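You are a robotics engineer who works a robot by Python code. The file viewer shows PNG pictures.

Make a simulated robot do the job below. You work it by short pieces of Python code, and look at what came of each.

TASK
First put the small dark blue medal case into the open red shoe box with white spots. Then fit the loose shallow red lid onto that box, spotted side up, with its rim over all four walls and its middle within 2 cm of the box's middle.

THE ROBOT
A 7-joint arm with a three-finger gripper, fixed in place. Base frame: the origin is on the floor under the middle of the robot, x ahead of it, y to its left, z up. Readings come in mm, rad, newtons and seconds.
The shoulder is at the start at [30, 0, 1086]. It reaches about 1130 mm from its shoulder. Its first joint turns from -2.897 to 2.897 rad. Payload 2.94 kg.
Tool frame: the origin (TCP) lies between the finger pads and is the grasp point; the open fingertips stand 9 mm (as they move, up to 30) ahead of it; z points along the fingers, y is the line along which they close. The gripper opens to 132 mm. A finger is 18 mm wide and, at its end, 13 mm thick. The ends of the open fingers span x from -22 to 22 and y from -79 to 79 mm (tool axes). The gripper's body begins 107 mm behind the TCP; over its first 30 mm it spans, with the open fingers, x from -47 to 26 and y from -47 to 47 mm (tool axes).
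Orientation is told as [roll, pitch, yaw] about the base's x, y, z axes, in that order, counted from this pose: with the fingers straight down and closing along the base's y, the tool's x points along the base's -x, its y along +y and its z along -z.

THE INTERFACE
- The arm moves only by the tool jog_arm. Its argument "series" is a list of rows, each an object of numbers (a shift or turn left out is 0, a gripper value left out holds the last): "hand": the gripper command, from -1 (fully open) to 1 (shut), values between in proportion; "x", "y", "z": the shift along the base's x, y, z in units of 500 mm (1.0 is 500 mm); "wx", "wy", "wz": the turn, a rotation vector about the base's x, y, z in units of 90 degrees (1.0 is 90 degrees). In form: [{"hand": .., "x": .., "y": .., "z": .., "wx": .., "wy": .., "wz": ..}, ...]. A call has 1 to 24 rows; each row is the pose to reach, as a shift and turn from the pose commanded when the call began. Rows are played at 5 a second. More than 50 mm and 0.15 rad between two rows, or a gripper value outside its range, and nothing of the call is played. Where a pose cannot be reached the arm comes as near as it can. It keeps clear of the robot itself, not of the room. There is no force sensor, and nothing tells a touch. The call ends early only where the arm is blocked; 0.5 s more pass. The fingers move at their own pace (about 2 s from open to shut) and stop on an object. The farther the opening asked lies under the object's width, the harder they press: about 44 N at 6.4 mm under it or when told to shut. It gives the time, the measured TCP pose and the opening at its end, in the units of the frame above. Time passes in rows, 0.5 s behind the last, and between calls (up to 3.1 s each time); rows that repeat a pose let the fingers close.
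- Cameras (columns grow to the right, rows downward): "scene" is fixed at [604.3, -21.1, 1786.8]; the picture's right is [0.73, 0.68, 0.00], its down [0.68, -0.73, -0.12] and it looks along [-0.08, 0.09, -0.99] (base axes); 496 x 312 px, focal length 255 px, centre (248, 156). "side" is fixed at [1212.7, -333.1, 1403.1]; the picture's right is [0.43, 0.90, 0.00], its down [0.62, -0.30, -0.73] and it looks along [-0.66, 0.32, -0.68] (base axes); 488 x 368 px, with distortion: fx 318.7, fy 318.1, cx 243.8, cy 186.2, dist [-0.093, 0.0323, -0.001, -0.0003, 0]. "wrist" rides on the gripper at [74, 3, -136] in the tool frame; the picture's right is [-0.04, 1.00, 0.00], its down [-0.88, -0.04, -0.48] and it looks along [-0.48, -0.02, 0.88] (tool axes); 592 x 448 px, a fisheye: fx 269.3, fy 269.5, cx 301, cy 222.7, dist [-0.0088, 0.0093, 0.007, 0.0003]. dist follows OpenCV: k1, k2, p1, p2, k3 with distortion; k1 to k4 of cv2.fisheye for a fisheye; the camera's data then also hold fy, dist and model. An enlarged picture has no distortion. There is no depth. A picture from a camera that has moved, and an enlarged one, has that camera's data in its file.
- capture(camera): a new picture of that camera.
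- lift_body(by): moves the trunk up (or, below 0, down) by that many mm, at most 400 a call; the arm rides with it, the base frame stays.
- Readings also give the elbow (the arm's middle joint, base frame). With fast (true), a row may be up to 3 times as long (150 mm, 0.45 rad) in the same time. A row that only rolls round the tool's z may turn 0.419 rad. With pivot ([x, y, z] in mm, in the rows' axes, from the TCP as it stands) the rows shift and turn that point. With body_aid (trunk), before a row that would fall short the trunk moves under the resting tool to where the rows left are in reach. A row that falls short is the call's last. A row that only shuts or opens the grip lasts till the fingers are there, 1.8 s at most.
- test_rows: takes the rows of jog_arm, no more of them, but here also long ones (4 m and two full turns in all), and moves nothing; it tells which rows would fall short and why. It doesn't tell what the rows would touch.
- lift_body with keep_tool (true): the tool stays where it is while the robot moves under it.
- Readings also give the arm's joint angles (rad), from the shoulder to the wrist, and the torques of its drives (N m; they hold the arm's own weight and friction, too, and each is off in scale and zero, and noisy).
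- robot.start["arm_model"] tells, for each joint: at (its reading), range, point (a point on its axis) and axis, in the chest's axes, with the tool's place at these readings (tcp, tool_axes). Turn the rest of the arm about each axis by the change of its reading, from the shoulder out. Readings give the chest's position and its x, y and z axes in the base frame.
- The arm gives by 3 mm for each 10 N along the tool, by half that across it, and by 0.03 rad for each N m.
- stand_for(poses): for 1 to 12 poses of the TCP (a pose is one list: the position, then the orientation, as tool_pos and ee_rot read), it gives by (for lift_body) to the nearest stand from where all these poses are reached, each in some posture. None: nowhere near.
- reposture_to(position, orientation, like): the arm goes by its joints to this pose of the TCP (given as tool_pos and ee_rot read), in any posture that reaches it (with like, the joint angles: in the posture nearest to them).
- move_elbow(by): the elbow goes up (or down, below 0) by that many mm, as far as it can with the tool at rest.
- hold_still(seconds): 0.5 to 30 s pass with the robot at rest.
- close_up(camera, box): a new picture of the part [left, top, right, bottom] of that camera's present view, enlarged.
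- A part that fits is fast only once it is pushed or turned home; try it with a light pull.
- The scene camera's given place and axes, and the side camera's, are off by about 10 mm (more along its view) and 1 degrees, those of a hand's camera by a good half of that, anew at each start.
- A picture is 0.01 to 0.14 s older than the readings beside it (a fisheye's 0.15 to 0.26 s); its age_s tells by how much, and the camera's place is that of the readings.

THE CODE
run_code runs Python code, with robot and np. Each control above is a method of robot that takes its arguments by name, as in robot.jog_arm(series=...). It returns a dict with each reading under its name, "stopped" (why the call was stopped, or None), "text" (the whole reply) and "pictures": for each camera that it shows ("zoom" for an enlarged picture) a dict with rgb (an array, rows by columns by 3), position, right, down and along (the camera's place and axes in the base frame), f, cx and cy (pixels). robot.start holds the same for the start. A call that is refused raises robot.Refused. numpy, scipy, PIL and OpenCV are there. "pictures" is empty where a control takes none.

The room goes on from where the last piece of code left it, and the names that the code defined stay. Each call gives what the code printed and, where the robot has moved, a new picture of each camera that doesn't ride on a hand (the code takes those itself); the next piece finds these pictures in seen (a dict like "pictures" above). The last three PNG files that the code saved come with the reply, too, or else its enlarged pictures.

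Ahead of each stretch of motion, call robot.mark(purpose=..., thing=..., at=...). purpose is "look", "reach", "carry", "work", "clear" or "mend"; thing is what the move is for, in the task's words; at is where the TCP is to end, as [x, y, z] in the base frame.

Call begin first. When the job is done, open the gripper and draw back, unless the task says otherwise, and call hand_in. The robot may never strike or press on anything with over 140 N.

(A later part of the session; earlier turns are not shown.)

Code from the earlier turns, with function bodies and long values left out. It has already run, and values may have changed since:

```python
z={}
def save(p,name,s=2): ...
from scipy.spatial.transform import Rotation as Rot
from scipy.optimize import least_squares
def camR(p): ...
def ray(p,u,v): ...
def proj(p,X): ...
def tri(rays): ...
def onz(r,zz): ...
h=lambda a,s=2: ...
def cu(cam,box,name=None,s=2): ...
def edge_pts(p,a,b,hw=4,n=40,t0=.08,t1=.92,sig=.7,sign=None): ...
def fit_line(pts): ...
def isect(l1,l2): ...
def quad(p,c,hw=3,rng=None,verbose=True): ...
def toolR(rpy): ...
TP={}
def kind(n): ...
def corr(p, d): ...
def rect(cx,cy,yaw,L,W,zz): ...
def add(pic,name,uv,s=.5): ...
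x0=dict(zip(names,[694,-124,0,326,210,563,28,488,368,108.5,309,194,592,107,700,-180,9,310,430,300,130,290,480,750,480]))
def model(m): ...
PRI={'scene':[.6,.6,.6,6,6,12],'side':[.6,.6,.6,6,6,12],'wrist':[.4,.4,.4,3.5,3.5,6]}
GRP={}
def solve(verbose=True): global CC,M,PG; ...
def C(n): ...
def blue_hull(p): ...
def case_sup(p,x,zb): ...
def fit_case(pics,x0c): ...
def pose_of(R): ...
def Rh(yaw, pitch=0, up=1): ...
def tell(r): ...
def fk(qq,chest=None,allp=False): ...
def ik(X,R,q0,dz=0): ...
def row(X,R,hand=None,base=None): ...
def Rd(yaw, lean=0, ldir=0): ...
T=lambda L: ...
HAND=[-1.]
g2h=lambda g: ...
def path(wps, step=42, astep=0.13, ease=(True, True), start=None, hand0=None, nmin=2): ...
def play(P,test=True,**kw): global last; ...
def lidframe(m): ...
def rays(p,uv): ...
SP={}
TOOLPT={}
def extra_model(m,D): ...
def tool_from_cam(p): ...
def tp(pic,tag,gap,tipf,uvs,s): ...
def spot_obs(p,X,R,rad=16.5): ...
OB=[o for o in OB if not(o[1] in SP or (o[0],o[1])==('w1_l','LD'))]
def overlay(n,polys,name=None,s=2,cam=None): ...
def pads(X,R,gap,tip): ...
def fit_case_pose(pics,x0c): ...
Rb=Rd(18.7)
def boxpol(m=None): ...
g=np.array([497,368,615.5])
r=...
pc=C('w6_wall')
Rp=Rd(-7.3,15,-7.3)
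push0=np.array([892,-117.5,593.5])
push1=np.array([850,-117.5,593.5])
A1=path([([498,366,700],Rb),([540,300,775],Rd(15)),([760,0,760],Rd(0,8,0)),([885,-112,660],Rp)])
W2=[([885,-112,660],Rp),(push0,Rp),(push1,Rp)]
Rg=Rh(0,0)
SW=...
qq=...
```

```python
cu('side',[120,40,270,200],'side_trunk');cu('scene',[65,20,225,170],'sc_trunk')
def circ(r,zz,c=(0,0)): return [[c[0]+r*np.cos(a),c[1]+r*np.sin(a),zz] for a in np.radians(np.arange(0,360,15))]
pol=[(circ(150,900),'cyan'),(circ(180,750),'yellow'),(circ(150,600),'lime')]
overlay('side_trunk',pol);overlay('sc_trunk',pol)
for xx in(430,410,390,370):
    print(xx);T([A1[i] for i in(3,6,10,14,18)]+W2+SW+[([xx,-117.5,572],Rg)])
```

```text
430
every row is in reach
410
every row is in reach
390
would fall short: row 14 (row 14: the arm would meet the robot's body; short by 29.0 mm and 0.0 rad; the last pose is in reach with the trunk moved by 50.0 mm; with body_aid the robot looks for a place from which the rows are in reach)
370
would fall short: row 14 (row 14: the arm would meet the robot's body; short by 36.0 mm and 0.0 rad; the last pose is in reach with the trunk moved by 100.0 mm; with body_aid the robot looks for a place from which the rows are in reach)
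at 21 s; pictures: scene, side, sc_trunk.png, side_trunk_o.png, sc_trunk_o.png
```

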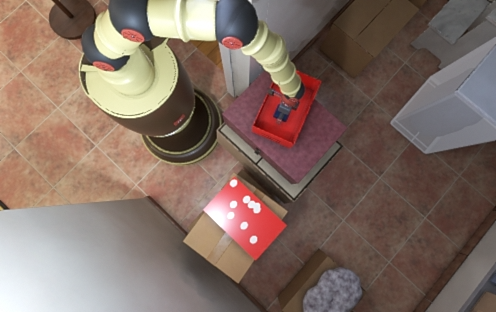

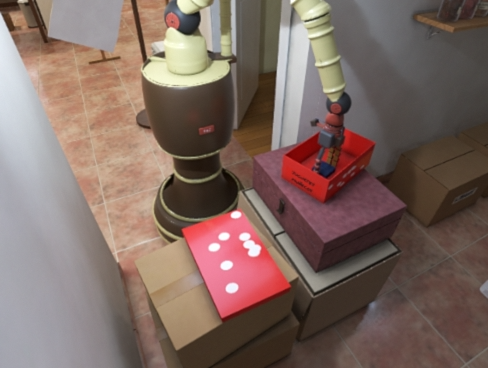

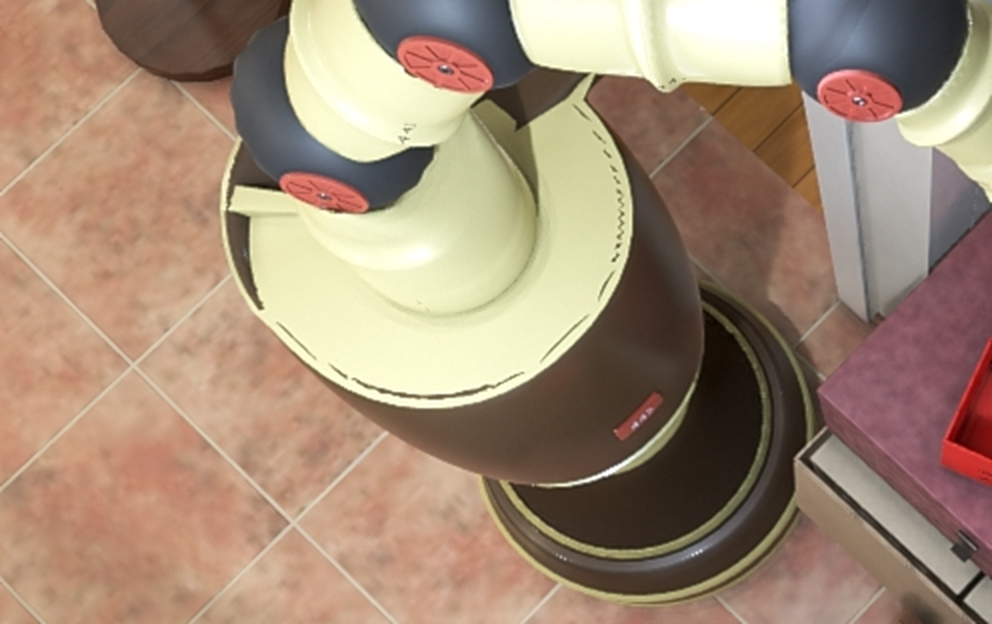

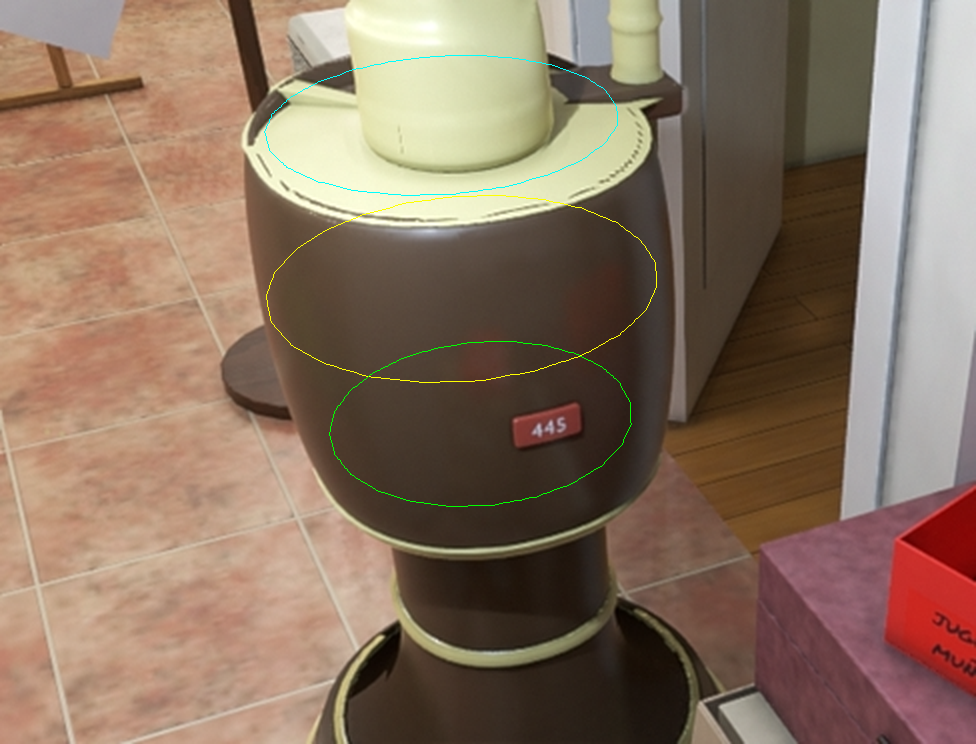

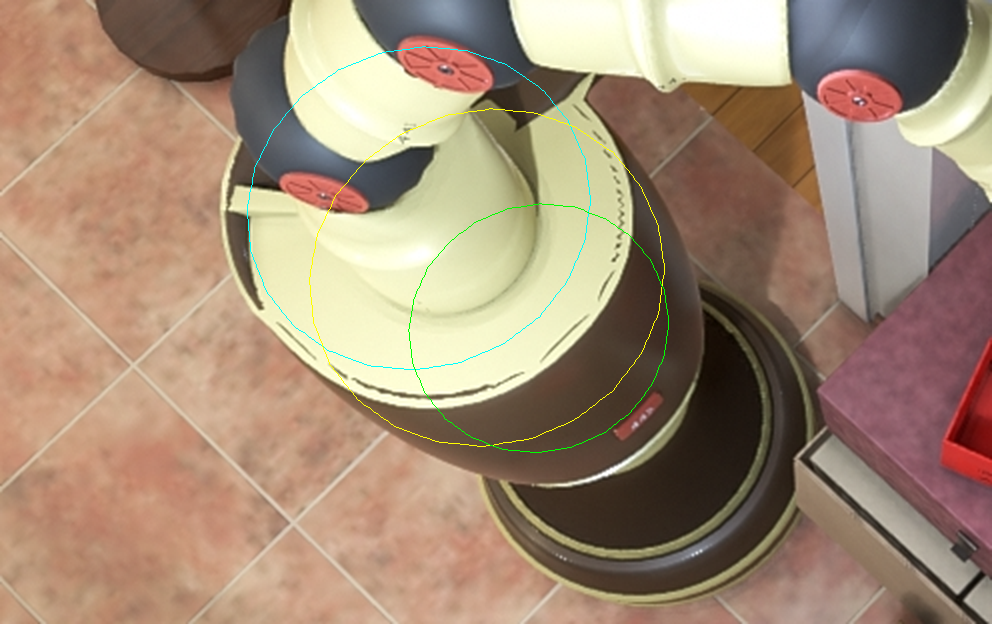

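```python
robot.mark(purpose='reach',thing='loose shallow red lid',at=[892,-117,595])
A1=path([([497.5,367,700],Rb),([540,300,775],Rd(15)),([750,10,750],Rd(0,8,0)),([884,-110,665],Rp),(push0,Rp)],step=46)
print(len(A1))
r=play(A1)
cu('side',[170,200,310,330],'side_p0');cu('scene',[200,172,300,275],'sc_p0')
z['w7']=robot.capture(camera='wrist')['pictures']['wrist'];save(z['w7'],'w7');GRP['w7']='g7'
```

```text
21
21 rows; t 25.9 pos [891.9, -117.5, 596.4] err [-0.1  0.   2.9] [0.02 0.16 0.2 ] gap 92.2 
 q [0.136, 1.372, 0.246, 0.599, 0.005, 0.658, -0.014] tau [0.37, -43.49, -27.49, -13.32, -0.13, -0.46, 0.15] chest [7.9, 0.3, 1085.0]
at 26 s; pictures: scene, side, side_p0.png, sc_p0.png, w7.png
```

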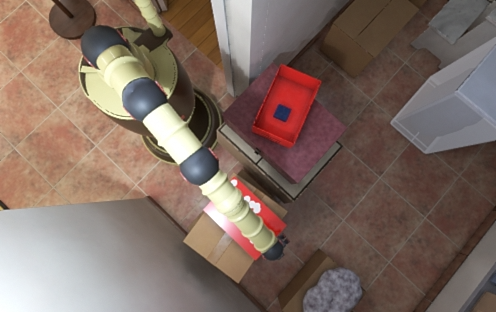

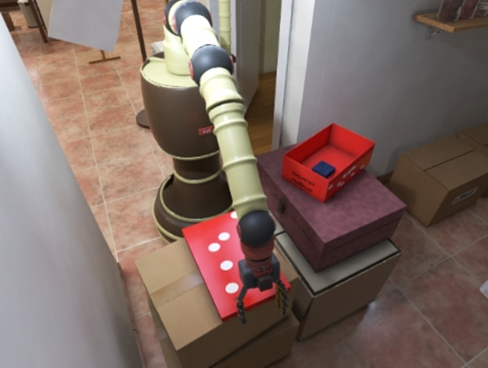

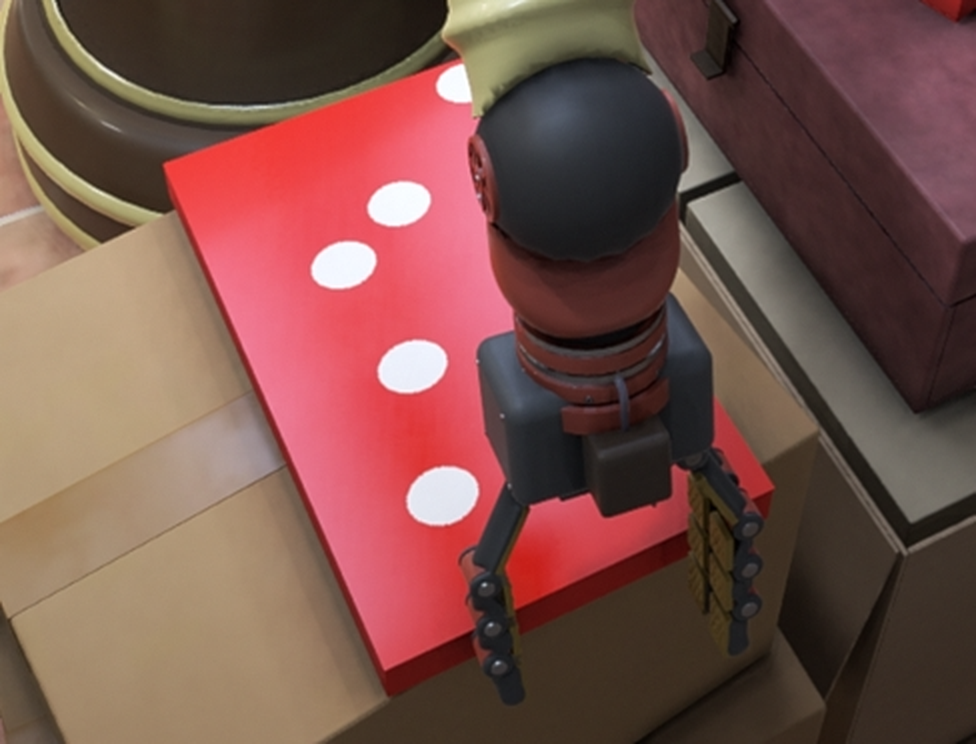

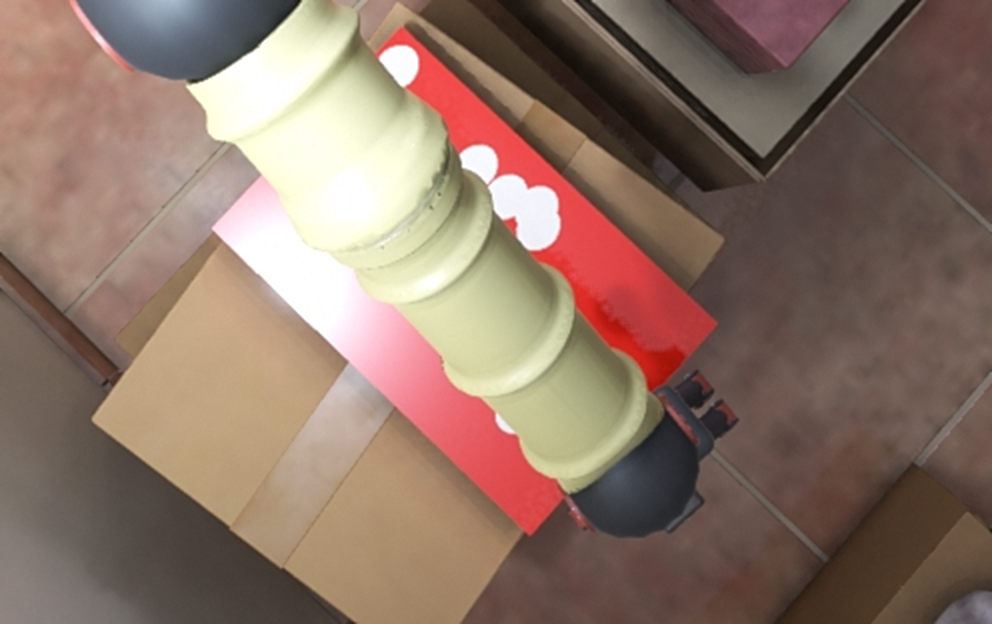

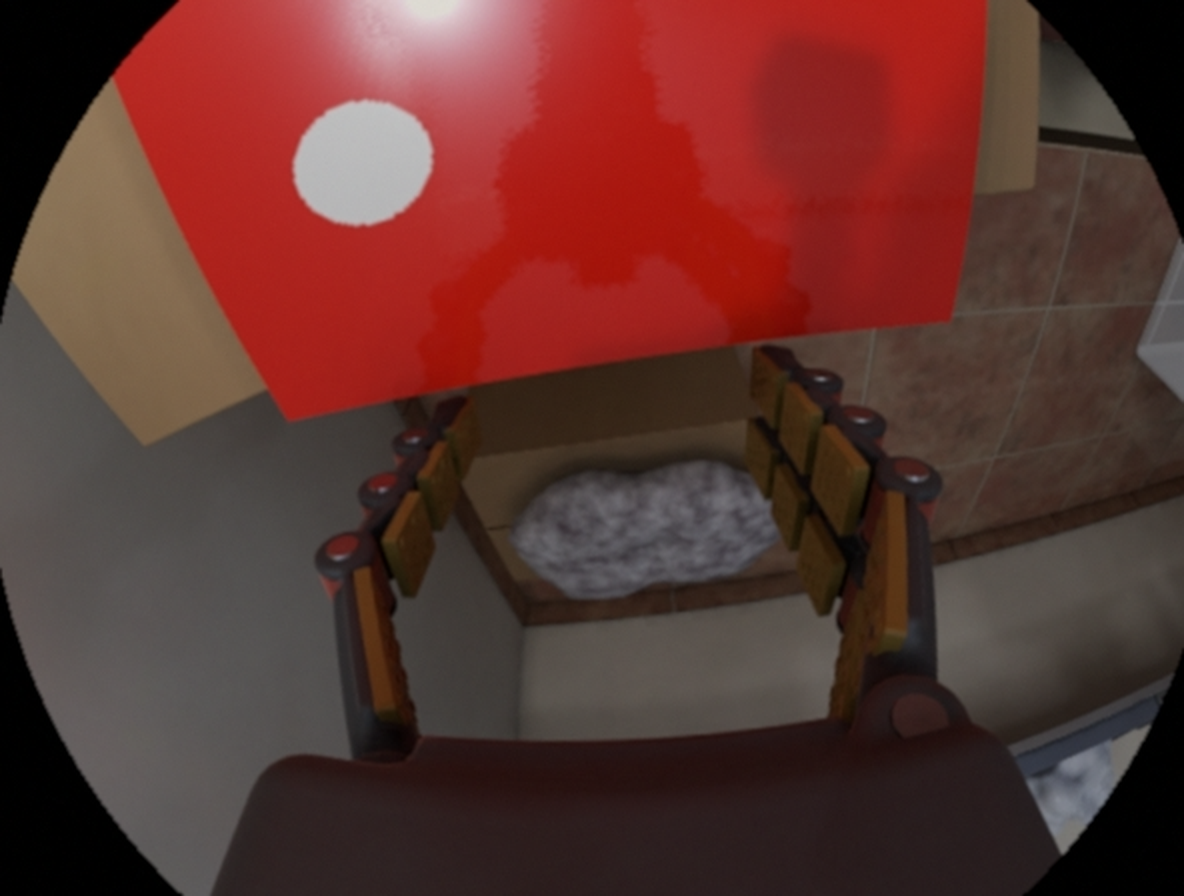

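```python
cu('wrist',[60,20,530,260],'w7_c',1);GRP['w7_c']='g7'
D=model(M);print(proj(C('w7'),[D['LC'],D['LD']])*2+.5)
print(tool_from_cam(z['w7'])[0])
robot.mark(purpose='work',thing='loose shallow red lid',at=[853,-117,596])
r=play([(np.array([xx,-117.5,593.5]),Rp,HAND[0]) for xx in(886,878,870,863,857,853)])
cu('side',[165,200,310,330],'side_p1');cu('scene',[195,165,300,275],'sc_p1')
```

```text
[[950.64336689 313.86557042]
 [285.11122352 414.09152403]]
[ 892.08989755 -117.75813522  597.30490581]
6 rows; t 27.4 pos [851.9, -116.2, 595.8] err [-1.1  1.3  2.3] [-0.02  0.28  0.12] gap 92.2 
 q [0.143, 1.211, 0.37, 0.766, 0.01, 0.529, -0.026] tau [0.63, -41.49, -26.08, -12.08, -0.13, -0.33, 0.11] chest [7.5, 0.3, 1084.9]
at 27 s; pictures: scene, side, w7_c.png, side_p1.png, sc_p1.png
```

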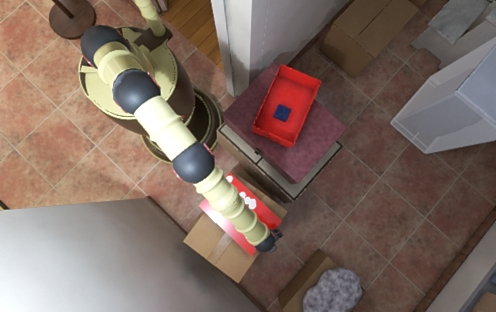

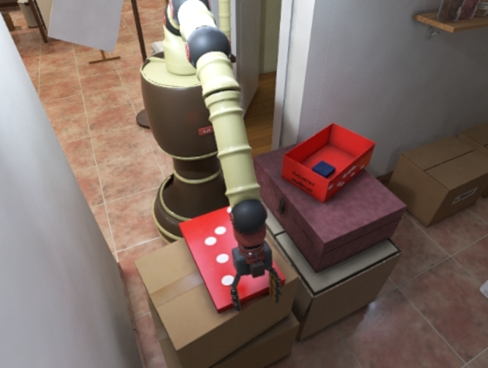

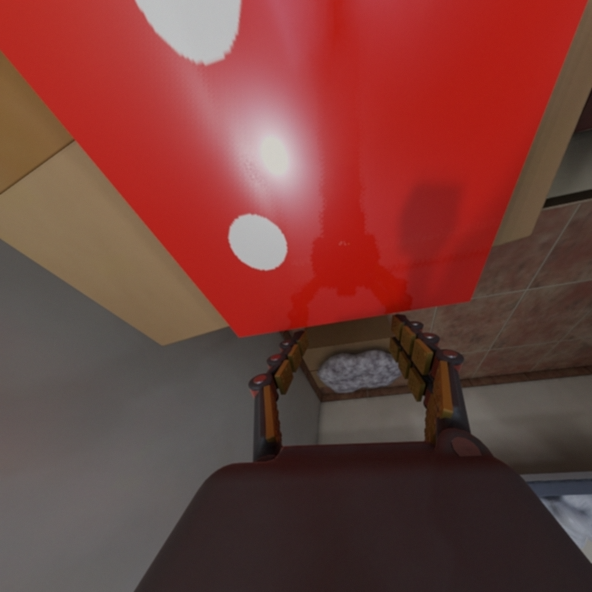

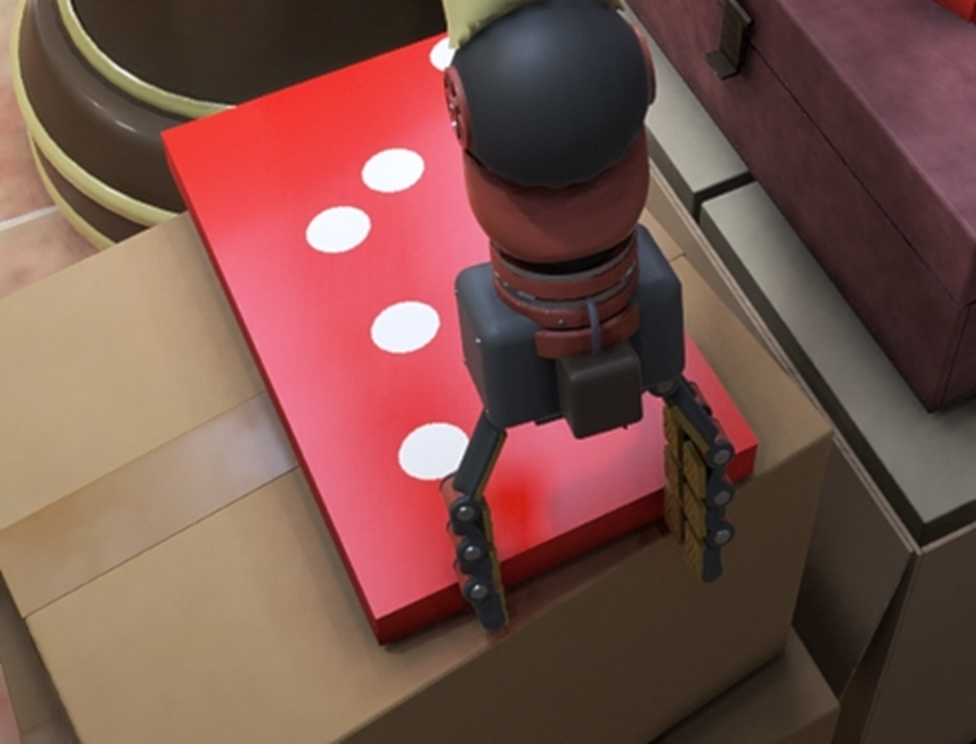

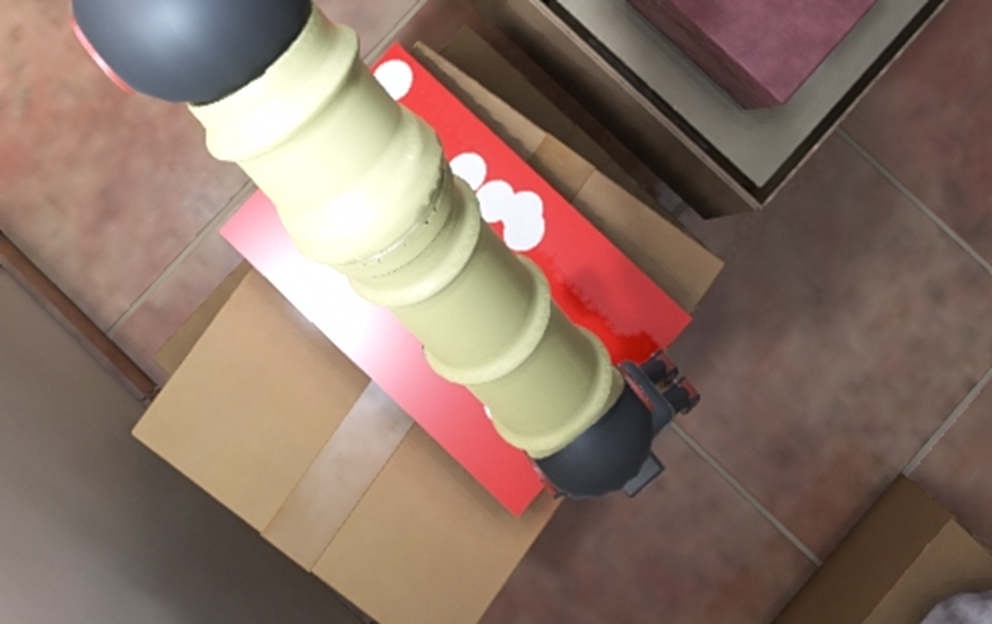

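```python
qq=quad(z['w7_c'],[(0,50),(588,0),(472,300),(239,337)],hw=3,rng={1:(.3,.95),2:(.05,.95),3:(.05,.7)},verbose=True)
print(np.round(qq,1))
add('w7_c','LC',qq[2],.3);add('w7_c','LD',qq[3],.3);add('w7_c','K4',(162,346),.8);add('w7_c','K3',(532,237),.8)
o,R=lidframe(M);s=spot_obs(C('w7_c'),model(M)['S2'],R);print(s)
if s: add('w7_c','S2',s[0],.3)
import inspect
def solve(verbose=True):
    global M,CC,PG
    ks=list(x0); groups=sorted({GRP.get(o[0],'g0') for o in OB if kind(o[0])=='wrist'})
    def un(x):
        m=dict(zip(ks,x));c={k:x[len(ks)+6*i:len(ks)+6*i+6] for i,k in enumerate(PRI)}
        g={k:x[len(ks)+18+6*i:len(ks)+24+6*i] for i,k in enumerate(groups)}
        return m,c,g
    def f(x,det=False):
        m,c,g=un(x);D=model(m);r=[];cams={}
        for pic,n,uv,s in OB:
            key=(pic,n in TOOLPT)
            if key not in cams: cams[key]=corr(z[pic],c[kind(pic)]+(g[GRP.get(pic,'g0')] if kind(pic)=='wrist' and n not in TOOLPT else 0))
            r.append((proj(cams[key],D[n])[0]-uv)/s)
        if det: return r
        return np.concatenate(r+[c[k]/PRI[k] for k in PRI]+[g[k]/[.12,.12,.12,.8,.8,.8] for k in groups])
    s=least_squares(f,np.r_[[x0[k] for k in ks],np.zeros(18+6*len(groups))],loss='soft_l1',f_scale=2,x_scale='jac')
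    M,CC,PG=un(s.x);sd=np.sqrt(np.abs(np.diag(np.linalg.pinv(s.jac.T@s.jac))))
    if verbose:
        print('cost',s.cost,len(s.fun));print({k:(round(float(M[k]),1),round(float(sd[i]),1)) for i,k in enumerate(ks) if k[0] not in 'SC' or k=='Cz'})
        print({k:v.round(2).tolist() for k,v in CC.items()}); print({k:v.round(2).tolist() for k,v in PG.items()})
        for o,r in zip(OB,f(s.x,True)):
            if np.abs(r).max()>2: print('  ',o[0],o[1],(r*o[3]).round(1))
    x0.update(M)
solve()
def lidpts(X,R):
    # X: middle of the lid's top, R: its axes
    L,W,H=M['LL']/2,M['LW']/2,M['Lh']
    D={n:X+R@[a*L,b*W,0] for n,(a,b) in zip(['LA','LB','LC','LD'],[(-1,-1),(-1,1),(1,1),(1,-1)])}
    D.update({'l'+k[1]:v-R[:,2]*H for k,v in list(D.items())})
    D.update({n:X+R@[M[n+'u'],M[n+'v'],0] for n in SP});return D
Rz=lambda a:Rot.from_euler('z',a,degrees=True).as_matrix()
def fit_flat(ob,x):
    def f(x):
        D=lidpts(np.array([x[0],x[1],M['Kz']+M['Lh']]),Rz(x[2]));return np.concatenate([proj(C(p),D[n])[0]-uv for p,n,uv in ob])
    s=least_squares(f,x,loss='soft_l1');print(s.x.round(2),s.fun.round(1));return s.x
ob=[('side_p1',n,np.array(h(a))) for n,a in[('LA',(161,132)),('LD',(374,618)),('LC',(758,445))]]+[('sc_p1',n,np.array(h(a))) for n,a in[('LA',(219,230)),('LB',(396,42)),('LC',(692,319)),('LD',(518,517))]]
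xl=fit_flat(ob,[674,-117,0])
D=lidpts(np.array([xl[0],xl[1],M['Kz']+M['Lh']]),Rz(xl[2]))
for n in SP:
    s=spot_obs(C('side_p1'),D[n],Rz(xl[2]))
    if s: ob.append(('side_p1',n,s[0]))
xl=fit_flat(ob,xl)
```

```text
[(1.5, 31), (0.09, 40), (0.06, 29), (0.03, 39)]
[[ 4.000e-01  4.980e+01]
 [ 5.875e+02 -2.000e-01]
 [ 4.697e+02  3.009e+02]
 [ 2.392e+02  3.372e+02]]
(array([258.03277275, 244.68018089]), array([15.31711326, 18.27576809]), array([ 2.93560959, -0.29026347]))
cost 64.17080697748331 266
{'Lx': (700.0, 0.7), 'Ly': (-117.3, 0.5), 'Lyaw': (0.0, 0.1), 'LL': (329.7, 0.6), 'LW': (209.5, 0.4), 'Kz': (559.0, 1.1), 'Lh': (30.9, 0.5), 'Bx': (492.1, 0.9), 'By': (385.8, 0.9), 'Byaw': (108.7, 0.1), 'BL': (318.2, 0.7), 'BW': (199.1, 0.4), 'Cz': (580.0, 1.1), 'Bh': (109.4, 0.6), 'Kx': (699.9, 0.7), 'Ky': (-177.1, 0.6), 'Kyaw': (7.1, 0.1), 'KL': (317.0, 0.8), 'KW': (397.0, 0.9), 'tip96': (22.1, 0.8), 'pw': (8.7, 0.2)}
{'scene': [0.8, 0.56, -0.01, 8.16, 9.12, -2.5], 'side': [0.03, 0.19, 0.09, 5.01, 4.42, 7.06], 'wrist': [-0.32, -0.07, 0.52, -4.74, -0.03, -2.72]}
{'g0': [-0.03, -0.03, 0.06, 0.01, 0.78, -0.74], 'g1': [0.0, 0.08, 0.03, 0.31, 0.25, 0.4], 'g5': [-0.02, -0.01, -0.1, -0.14, -0.02, 0.28], 'g7': [0.04, -0.03, 0.04, -0.22, -1.49, -0.56]}
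   side_lid LD [-0.1 -1.5]
   sc_box2 b4 [-2.1 -0.3]
   side_g1 K1 [-0.4 -2.1]
   w5_c lC [2.6 0.8]
   w5_c K2 [-2.  -0.5]
   w5_c lB [ 1.8 -0.5]
[ 6.7308e+02 -1.1854e+02  7.0000e-02] [ 0.3 -0.4  0.3  0.3  0.1 -0.8 -0.1  0.4  0.1  0.1  0.   0.4 -1.   0.5]
[ 6.7313e+02 -1.1856e+02  1.0000e-01] [ 0.3 -0.3  0.4  0.4  0.2 -0.9 -0.1  0.5  0.   0.1  0.1  0.3 -0.9  0.5
 -0.3  0.1 -0.1 -0.1  0.2 -0.1  0.1 -0.2]
at 27 s; pictures: none, as the robot has not moved
```

```python
Rg=Rh(0.1,0)
fr=lambda f:Rot.from_rotvec(Rot.from_matrix(Rg@Rp.T).as_rotvec()*f).as_matrix()@Rp
robot.mark(purpose='reach',thing='loose shallow red lid',at=[485,-118,576])
SWp=path([([858,-117.5,635],Rp),([740,-122,705],fr(.27),g2h(75)),([560,-122,705],fr(.66),g2h(50)),([468,-119,645],fr(.95),g2h(50)),([462,-118.6,574],Rg,g2h(50))],step=44,astep=.135)
print(len(SWp))
for X,R,hh in SWp:
    gp=66*(1-hh);pts=np.array([X+R@[a,b*(gp/2+17),c] for a in(-22,22) for b in(-1,1) for c in(30,-40)]+[X+R@[a,b,-107] for a in(-47,95) for b in(-47,47)])
    ov=pts[(pts[:,0]>500)&(pts[:,0]<838)];print(X.round(),round(gp),ov[:,2].min().round() if len(ov) else None,end=' | ')
r=play(SWp)
z['w8']=robot.capture(camera='wrist')['pictures']['wrist'];save(z['w8'],'w8');GRP['w8']='g8'
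cu('side',[165,185,245,245],'side_q0');cu('scene',[185,160,268,212],'sc_q0')
```

```text
19
[ 856. -118.  608.] 92 574.0 | [ 858. -118.  639.] 92 604.0 | [ 833. -119.  672.] 88 632.0 | [ 802. -120.  689.] 84 643.0 | [ 771. -121.  700.] 79 649.0 | [ 740. -122.  705.] 75 650.0 | [ 707. -122.  705.] 70 648.0 | [ 672. -122.  705.] 64 646.0 | [ 638. -122.  705.] 58 647.0 | [ 605. -122.  705.] 53 648.0 | [ 574. -122.  705.] 50 649.0 | [ 547. -122.  704.] 50 649.0 | [ 522. -121.  697.] 50 644.0 | [ 498. -120.  684.] 50 633.0 | [ 477. -120.  664.] 50 617.0 | [ 465. -119.  628.] 50 None | [ 463. -119.  598.] 50 None | [ 462. -119.  581.] 50 None | [ 462. -119.  574.] 50 None | 19 rows; t 31.6 pos [461.5, -118.3, 576.7] err [-0.5  0.3  2.7] [ 0.   -0.07  0.  ] gap 50.1 
 q [0.632, 1.133, 1.419, 0.915, 2.484, 1.834, -1.768] tau [1.15, -20.27, -4.47, -1.16, -1.0, 2.32, 0.1] chest [3.7, -0.5, 1096.4]
at 32 s; pictures: scene, side, w8.png, side_q0.png, sc_q0.png
```

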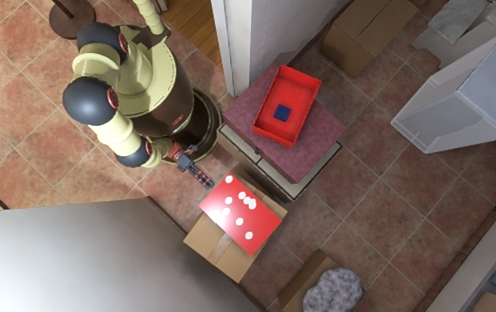

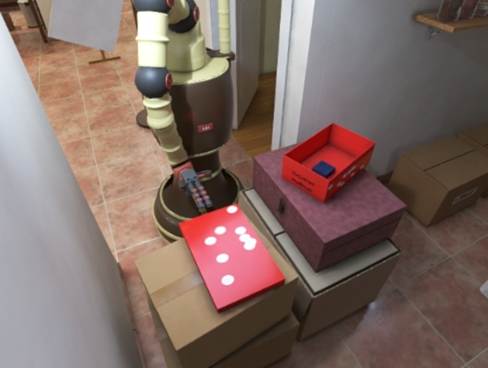

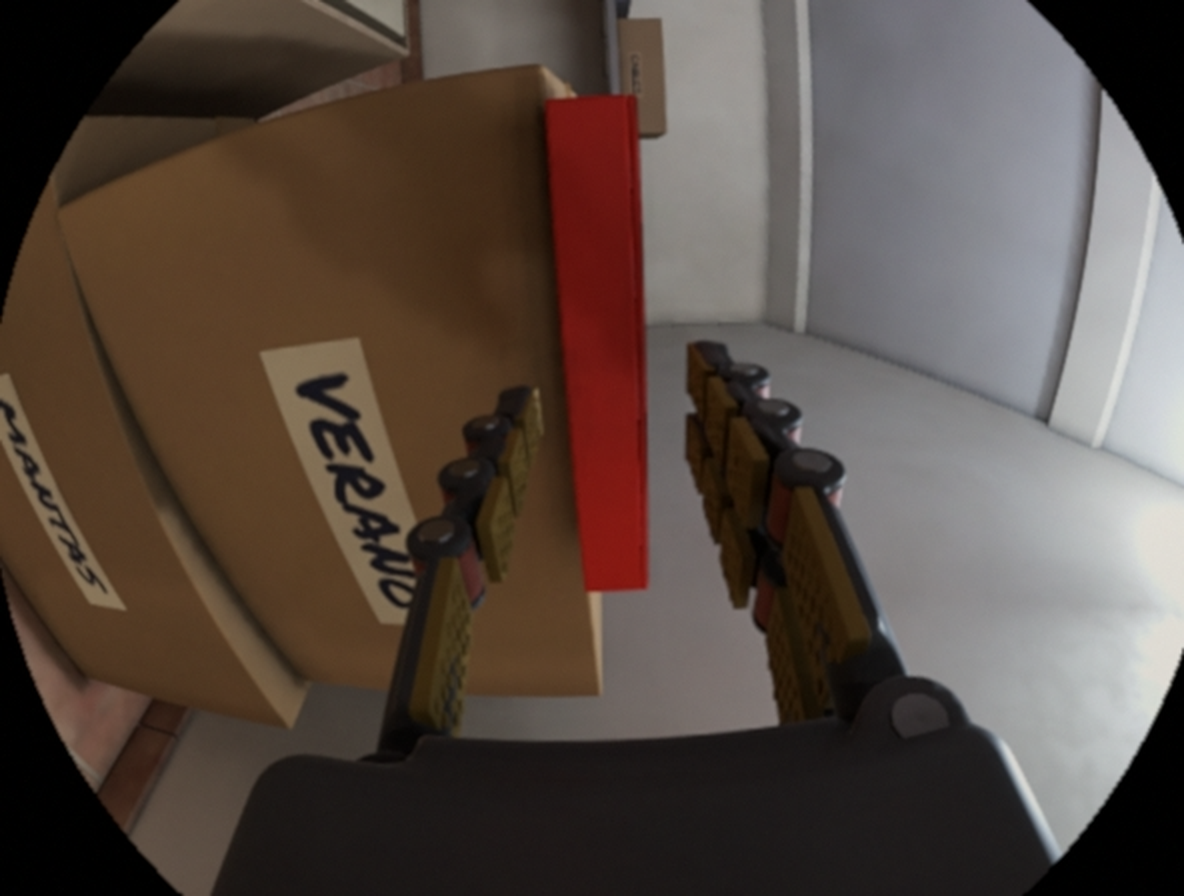

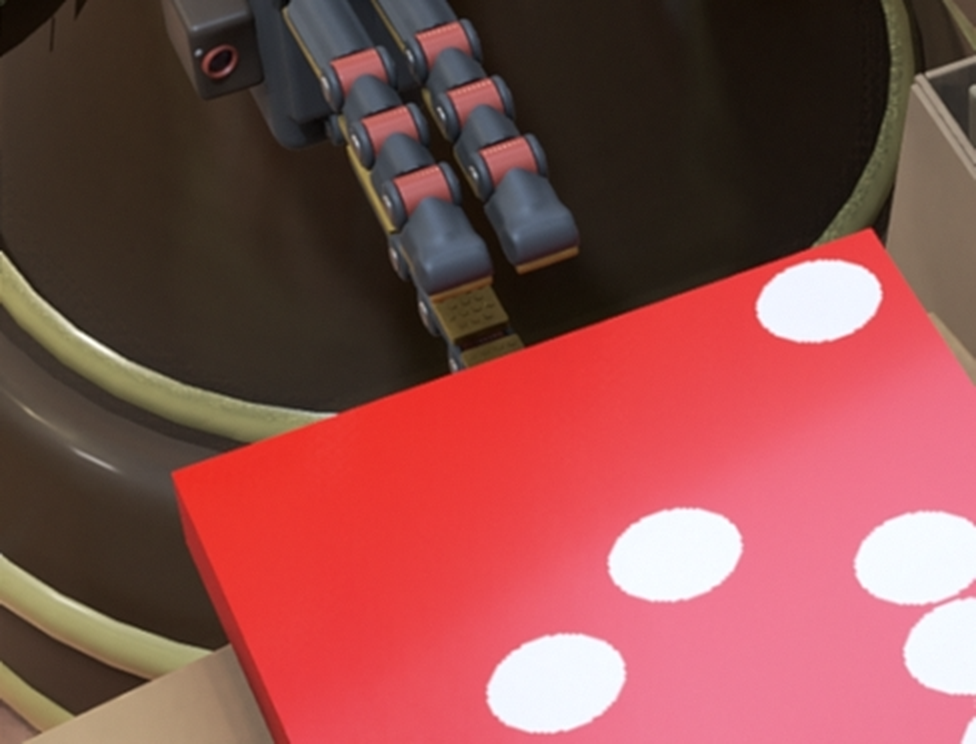

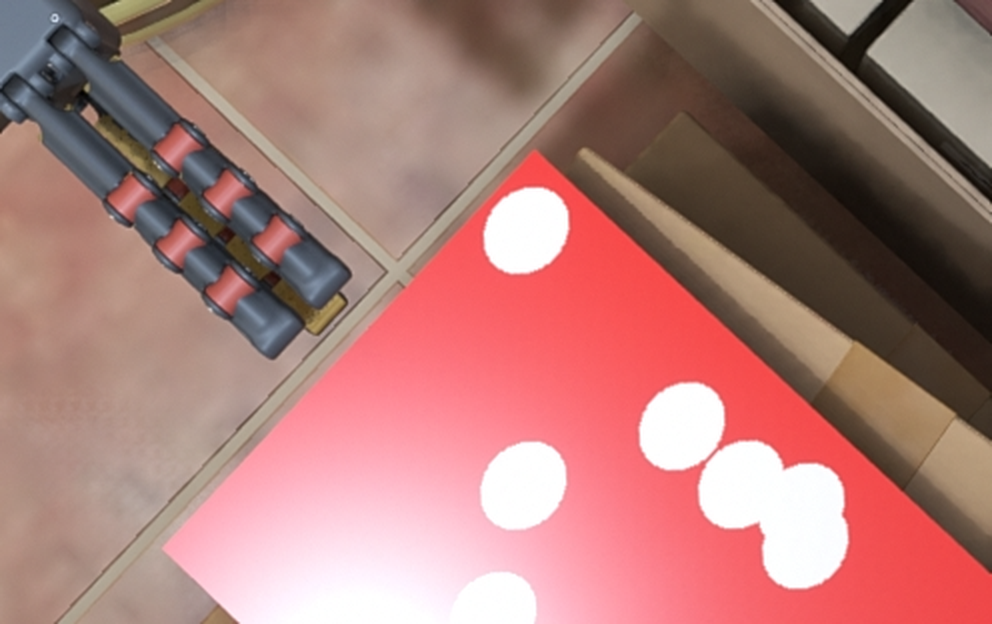

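```python
cu('wrist',[240,140,390,310],'w8_a');cu('wrist',[255,25,345,110],'w8_b')
for k in['w8_a','w8_b']: GRP[k]='g8'
TP['w8']=tool_from_cam(z['w8']);print(TP['w8'][0].round(1),np.degrees(Rot.from_matrix(TP['w8'][1]@Rg.T).as_rotvec()).round(2))
def lidpol(X,R):
    D=lidpts(X,R);return [([D[k] for k in['LA','LB','LC','LD']],'cyan'),([D[k] for k in['lA','lB','lC','lD']],'yellow'),([D['LA'],D['lA']],'yellow'),([D['LB'],D['lB']],'yellow')]
XL=np.array([xl[0],xl[1],M['Kz']+M['Lh']]);RL=Rz(xl[2])
for k in['w8_a','w8_b','sc_q0']: overlay(k,lidpol(XL,RL)+pads(*TP['w8'],50.1,29.6))
for a in[(347,301),(318,336)]: print('low pad',onz(ray(C('sc_q0'),*h(a)),551.7).round(1))
for a in[(536,149),(162,548)]: print('lid',onz(ray(C('sc_q0'),*h(a)),589.9).round(1))
for a in[(431,301),(492,283),(518,273),(579,254)]: print('up pad',onz(ray(C('side_q0'),*h(a)),601.8).round(1))
for a in[(171,473),(873,228)]: print('lid',onz(ray(C('side_q0'),*h(a)),589.9).round(1))
```

```text
[ 459.5 -120.2  575.1] [ 0.05  0.01 -0.01]
low pad [ 491.1 -110.   551.7]
low pad [ 492.3 -128.   551.7]
lid [508.  -14.  589.9]
lid [ 508.6 -224.1  589.9]
up pad [ 490.3 -141.5  601.8]
up pad [ 491.2 -123.7  601.8]
up pad [ 490.8 -115.8  601.8]
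up pad [491.4 -97.6 601.8]
lid [ 508.5 -224.   589.9]
lid [507.9 -13.9 589.9]
at 32 s; pictures: w8_a_o.png, w8_b_o.png, sc_q0_o.png
```

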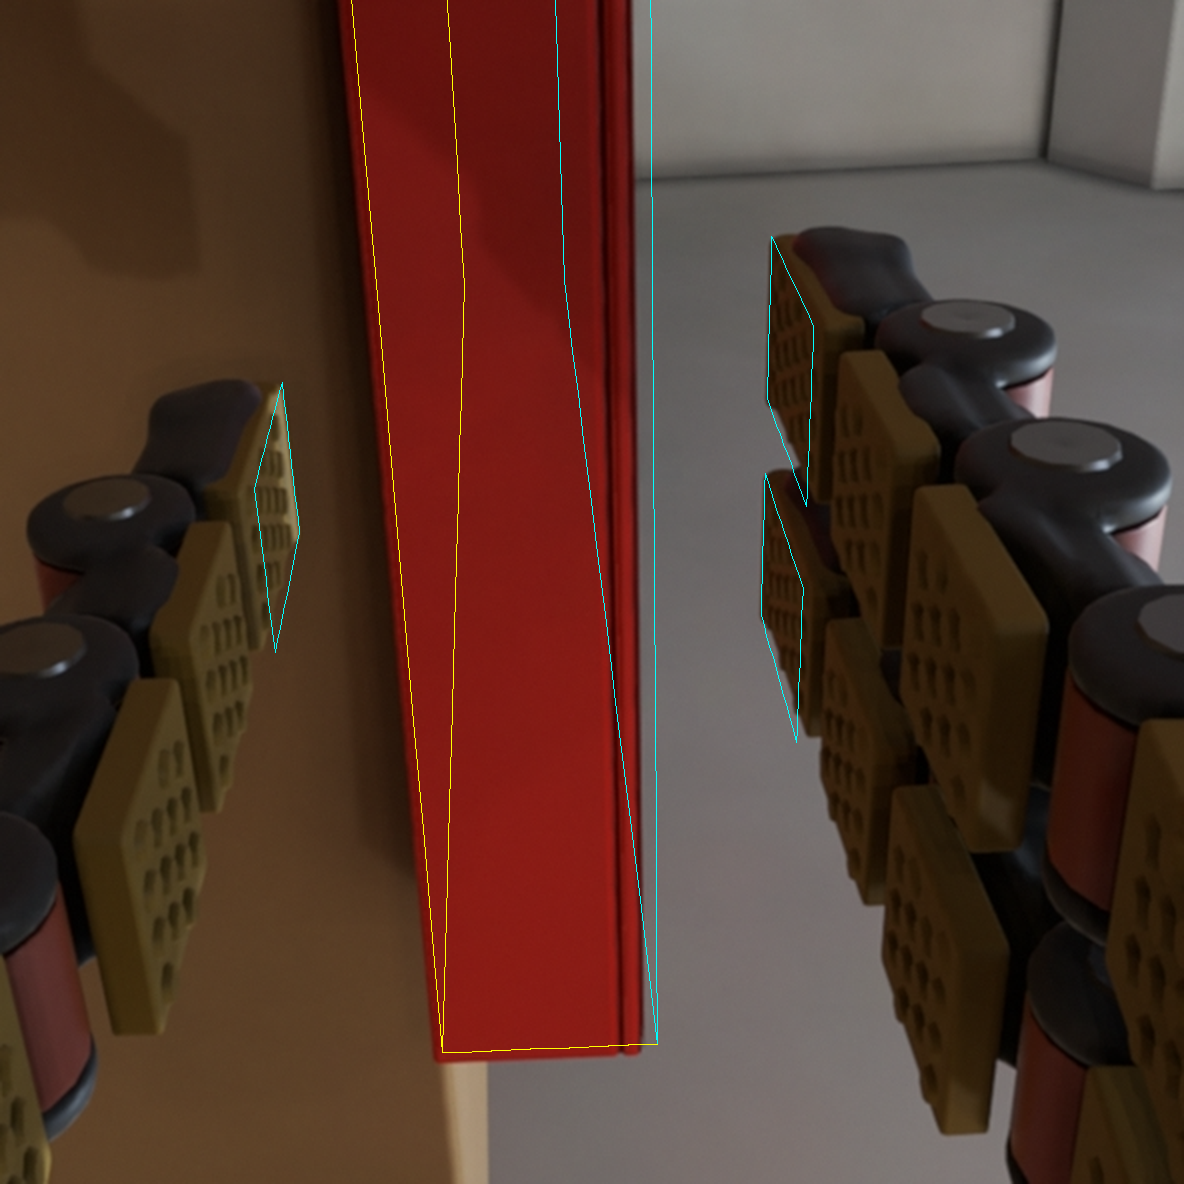

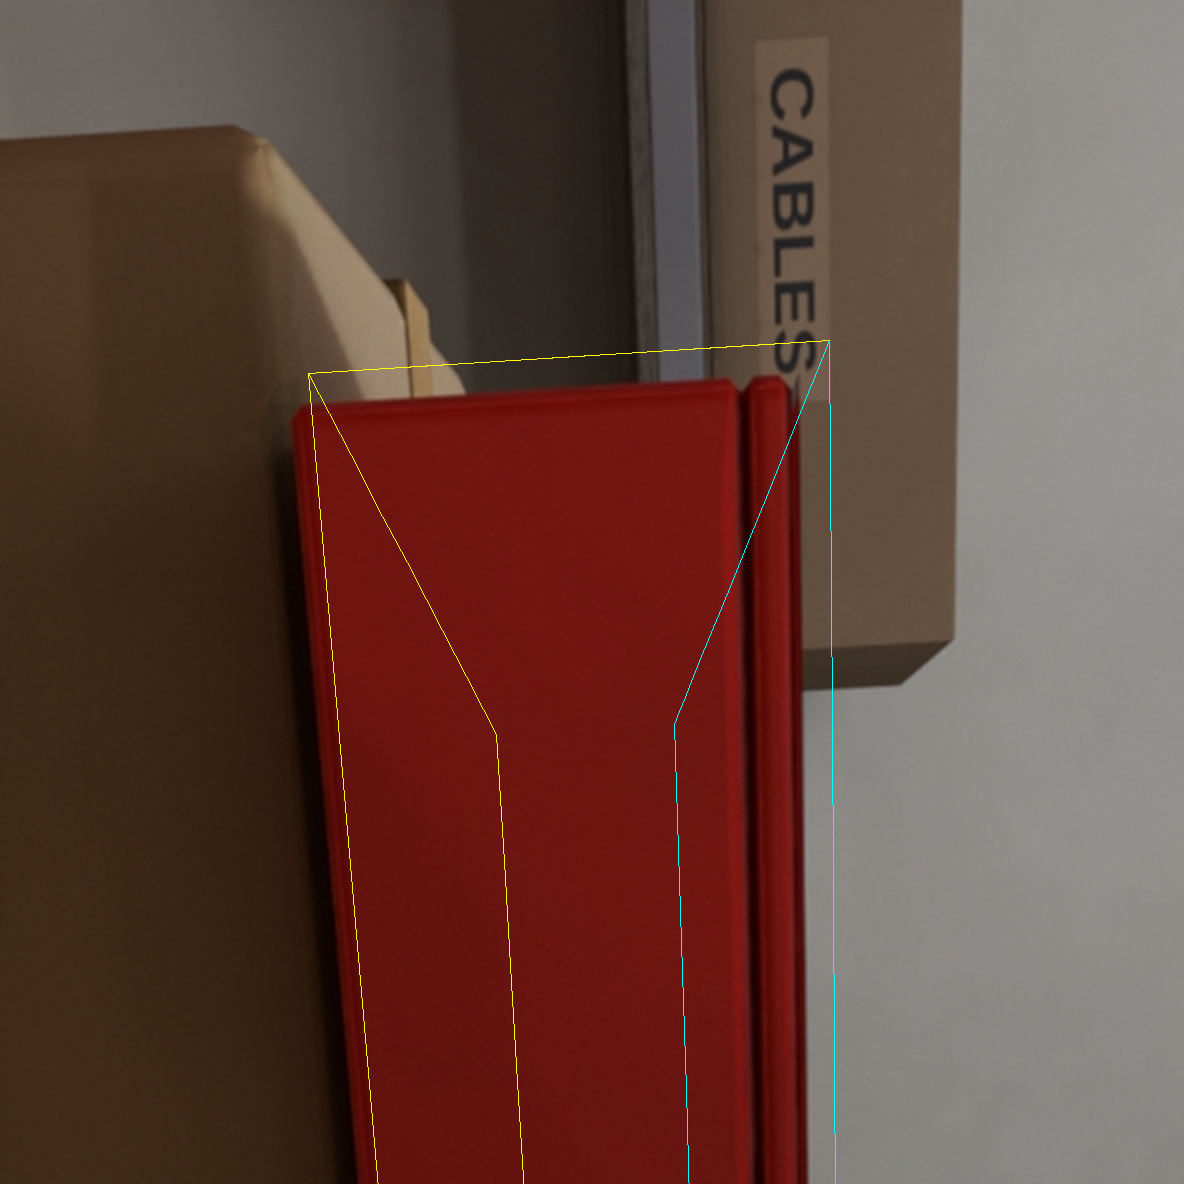

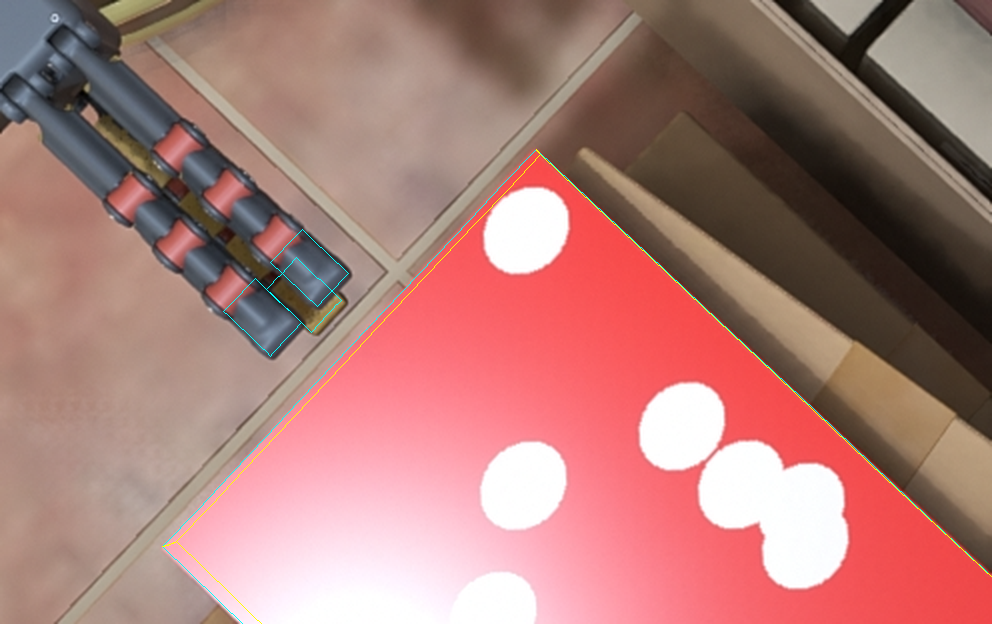

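```python
def toolcam(n):
    # the corrected wrist camera of picture n in the tool frame
    p=corr(z[n],CC['wrist']);X,R=tool_from_cam(z[n]);o=dict(p)
    o['position']=R.T@(p['position']-X)
    for k in('right','down','along'):o[k]=R.T@p[k]
    return o
def fit_rim(ob,x=(0,0,46,0,0,30.)):
    # middle of the near rim's outer face in the tool frame; roll about z, yaw about y, height
    def f(x):
        R=Rot.from_euler('zy',x[3:5],degrees=True).as_matrix();W=M['LW']/2
        D={'LB':[W,x[5]/2,0],'lB':[W,-x[5]/2,0],'LA':[-W,x[5]/2,0],'lA':[-W,-x[5]/2,0]}
        return np.r_[np.concatenate([proj(toolcam(p),x[:3]+R@D[n])[0]-uv for p,n,uv in ob]),(x[4]-yaw_prior)/.02]
    s=least_squares(f,x);print(s.x.round(2),s.fun.round(1));return s.x
yaw_prior=0
ob8=[('w8_b','LB',np.array(h((795,373)))),('w8_b','lB',np.array(h((292,403)))),('w8_a','LA',np.array(h((643,1054)))),('w8_a','lA',np.array(h((434,1063))))]
for yaw_prior in(-.2,0,.2): xr=fit_rim(ob8)
pc=toolcam('w8_a')
for a,yy,xx in[((282,383),-25,8.7),((299,533),-25,-8.7),((771,235),25,21.7),((768,400),25,4.3),((765,472),25,-4.3),((761,617),25,-21.7)]:
    o,d=ray(pc,*h(a));print((o+d*(xx-o[0])/d[0]).round(1))
```

```text
[-9.000e-02 -2.260e+00  4.877e+01 -1.000e-02 -2.000e-01  3.002e+01] [ 0.  -0.3  0.   0.3 -0.1  0.2  0.  -0.2 -0. ]
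[-1.900e-01 -2.260e+00  4.850e+01 -1.000e-02 -0.000e+00  2.994e+01] [ 0.1 -0.3 -0.1  0.3 -0.3  0.2  0.2 -0.2 -0. ]
[-2.800e-01 -2.260e+00  4.823e+01 -1.000e-02  2.000e-01  2.985e+01] [ 0.2 -0.3 -0.1  0.3 -0.5  0.2  0.4 -0.2 -0. ]
[  8.7 -25.1  29.4]
[ -8.7 -25.1  29.3]
[21.7 25.  30. ]
[ 4.3 25.  29.2]
[-4.3 25.1 29.9]
[-21.7  24.9  29.1]
at 32 s; pictures: none, as the robot has not moved
```

```python
robot.mark(purpose='reach',thing='loose shallow red lid',at=[485,-118,576])
r=play([(np.array([xx,-118.6,573.6]),Rg,HAND[0]) for xx in(468,477,483.5,486.2)])
z['w9']=robot.capture(camera='wrist')['pictures']['wrist']
cu('wrist',[240,140,390,320],'w9_a');cu('wrist',[255,25,345,110],'w9_b')
cu('side',[165,185,245,245],'side_q1');cu('scene',[185,160,268,212],'sc_q1');save(z['w9_a'],'w9_a')
print(tool_from_cam(z['w9'])[0])
```

```text
4 rows; t 33.4 pos [485.5, -118.0, 574.6] err [-0.7  0.6  1. ] [-0.    0.05  0.  ] gap 50.1 
 q [0.562, 1.131, 1.391, 0.909, 2.557, 1.817, -1.73] tau [0.12, -21.29, -6.33, -1.8, -0.45, 2.61, 0.14] chest [4.1, -0.2, 1096.3]
[ 483.9646656  -118.83228942  575.4618357 ]
at 33 s; pictures: scene, side, side_q1.png, sc_q1.png, w9_a.png
```

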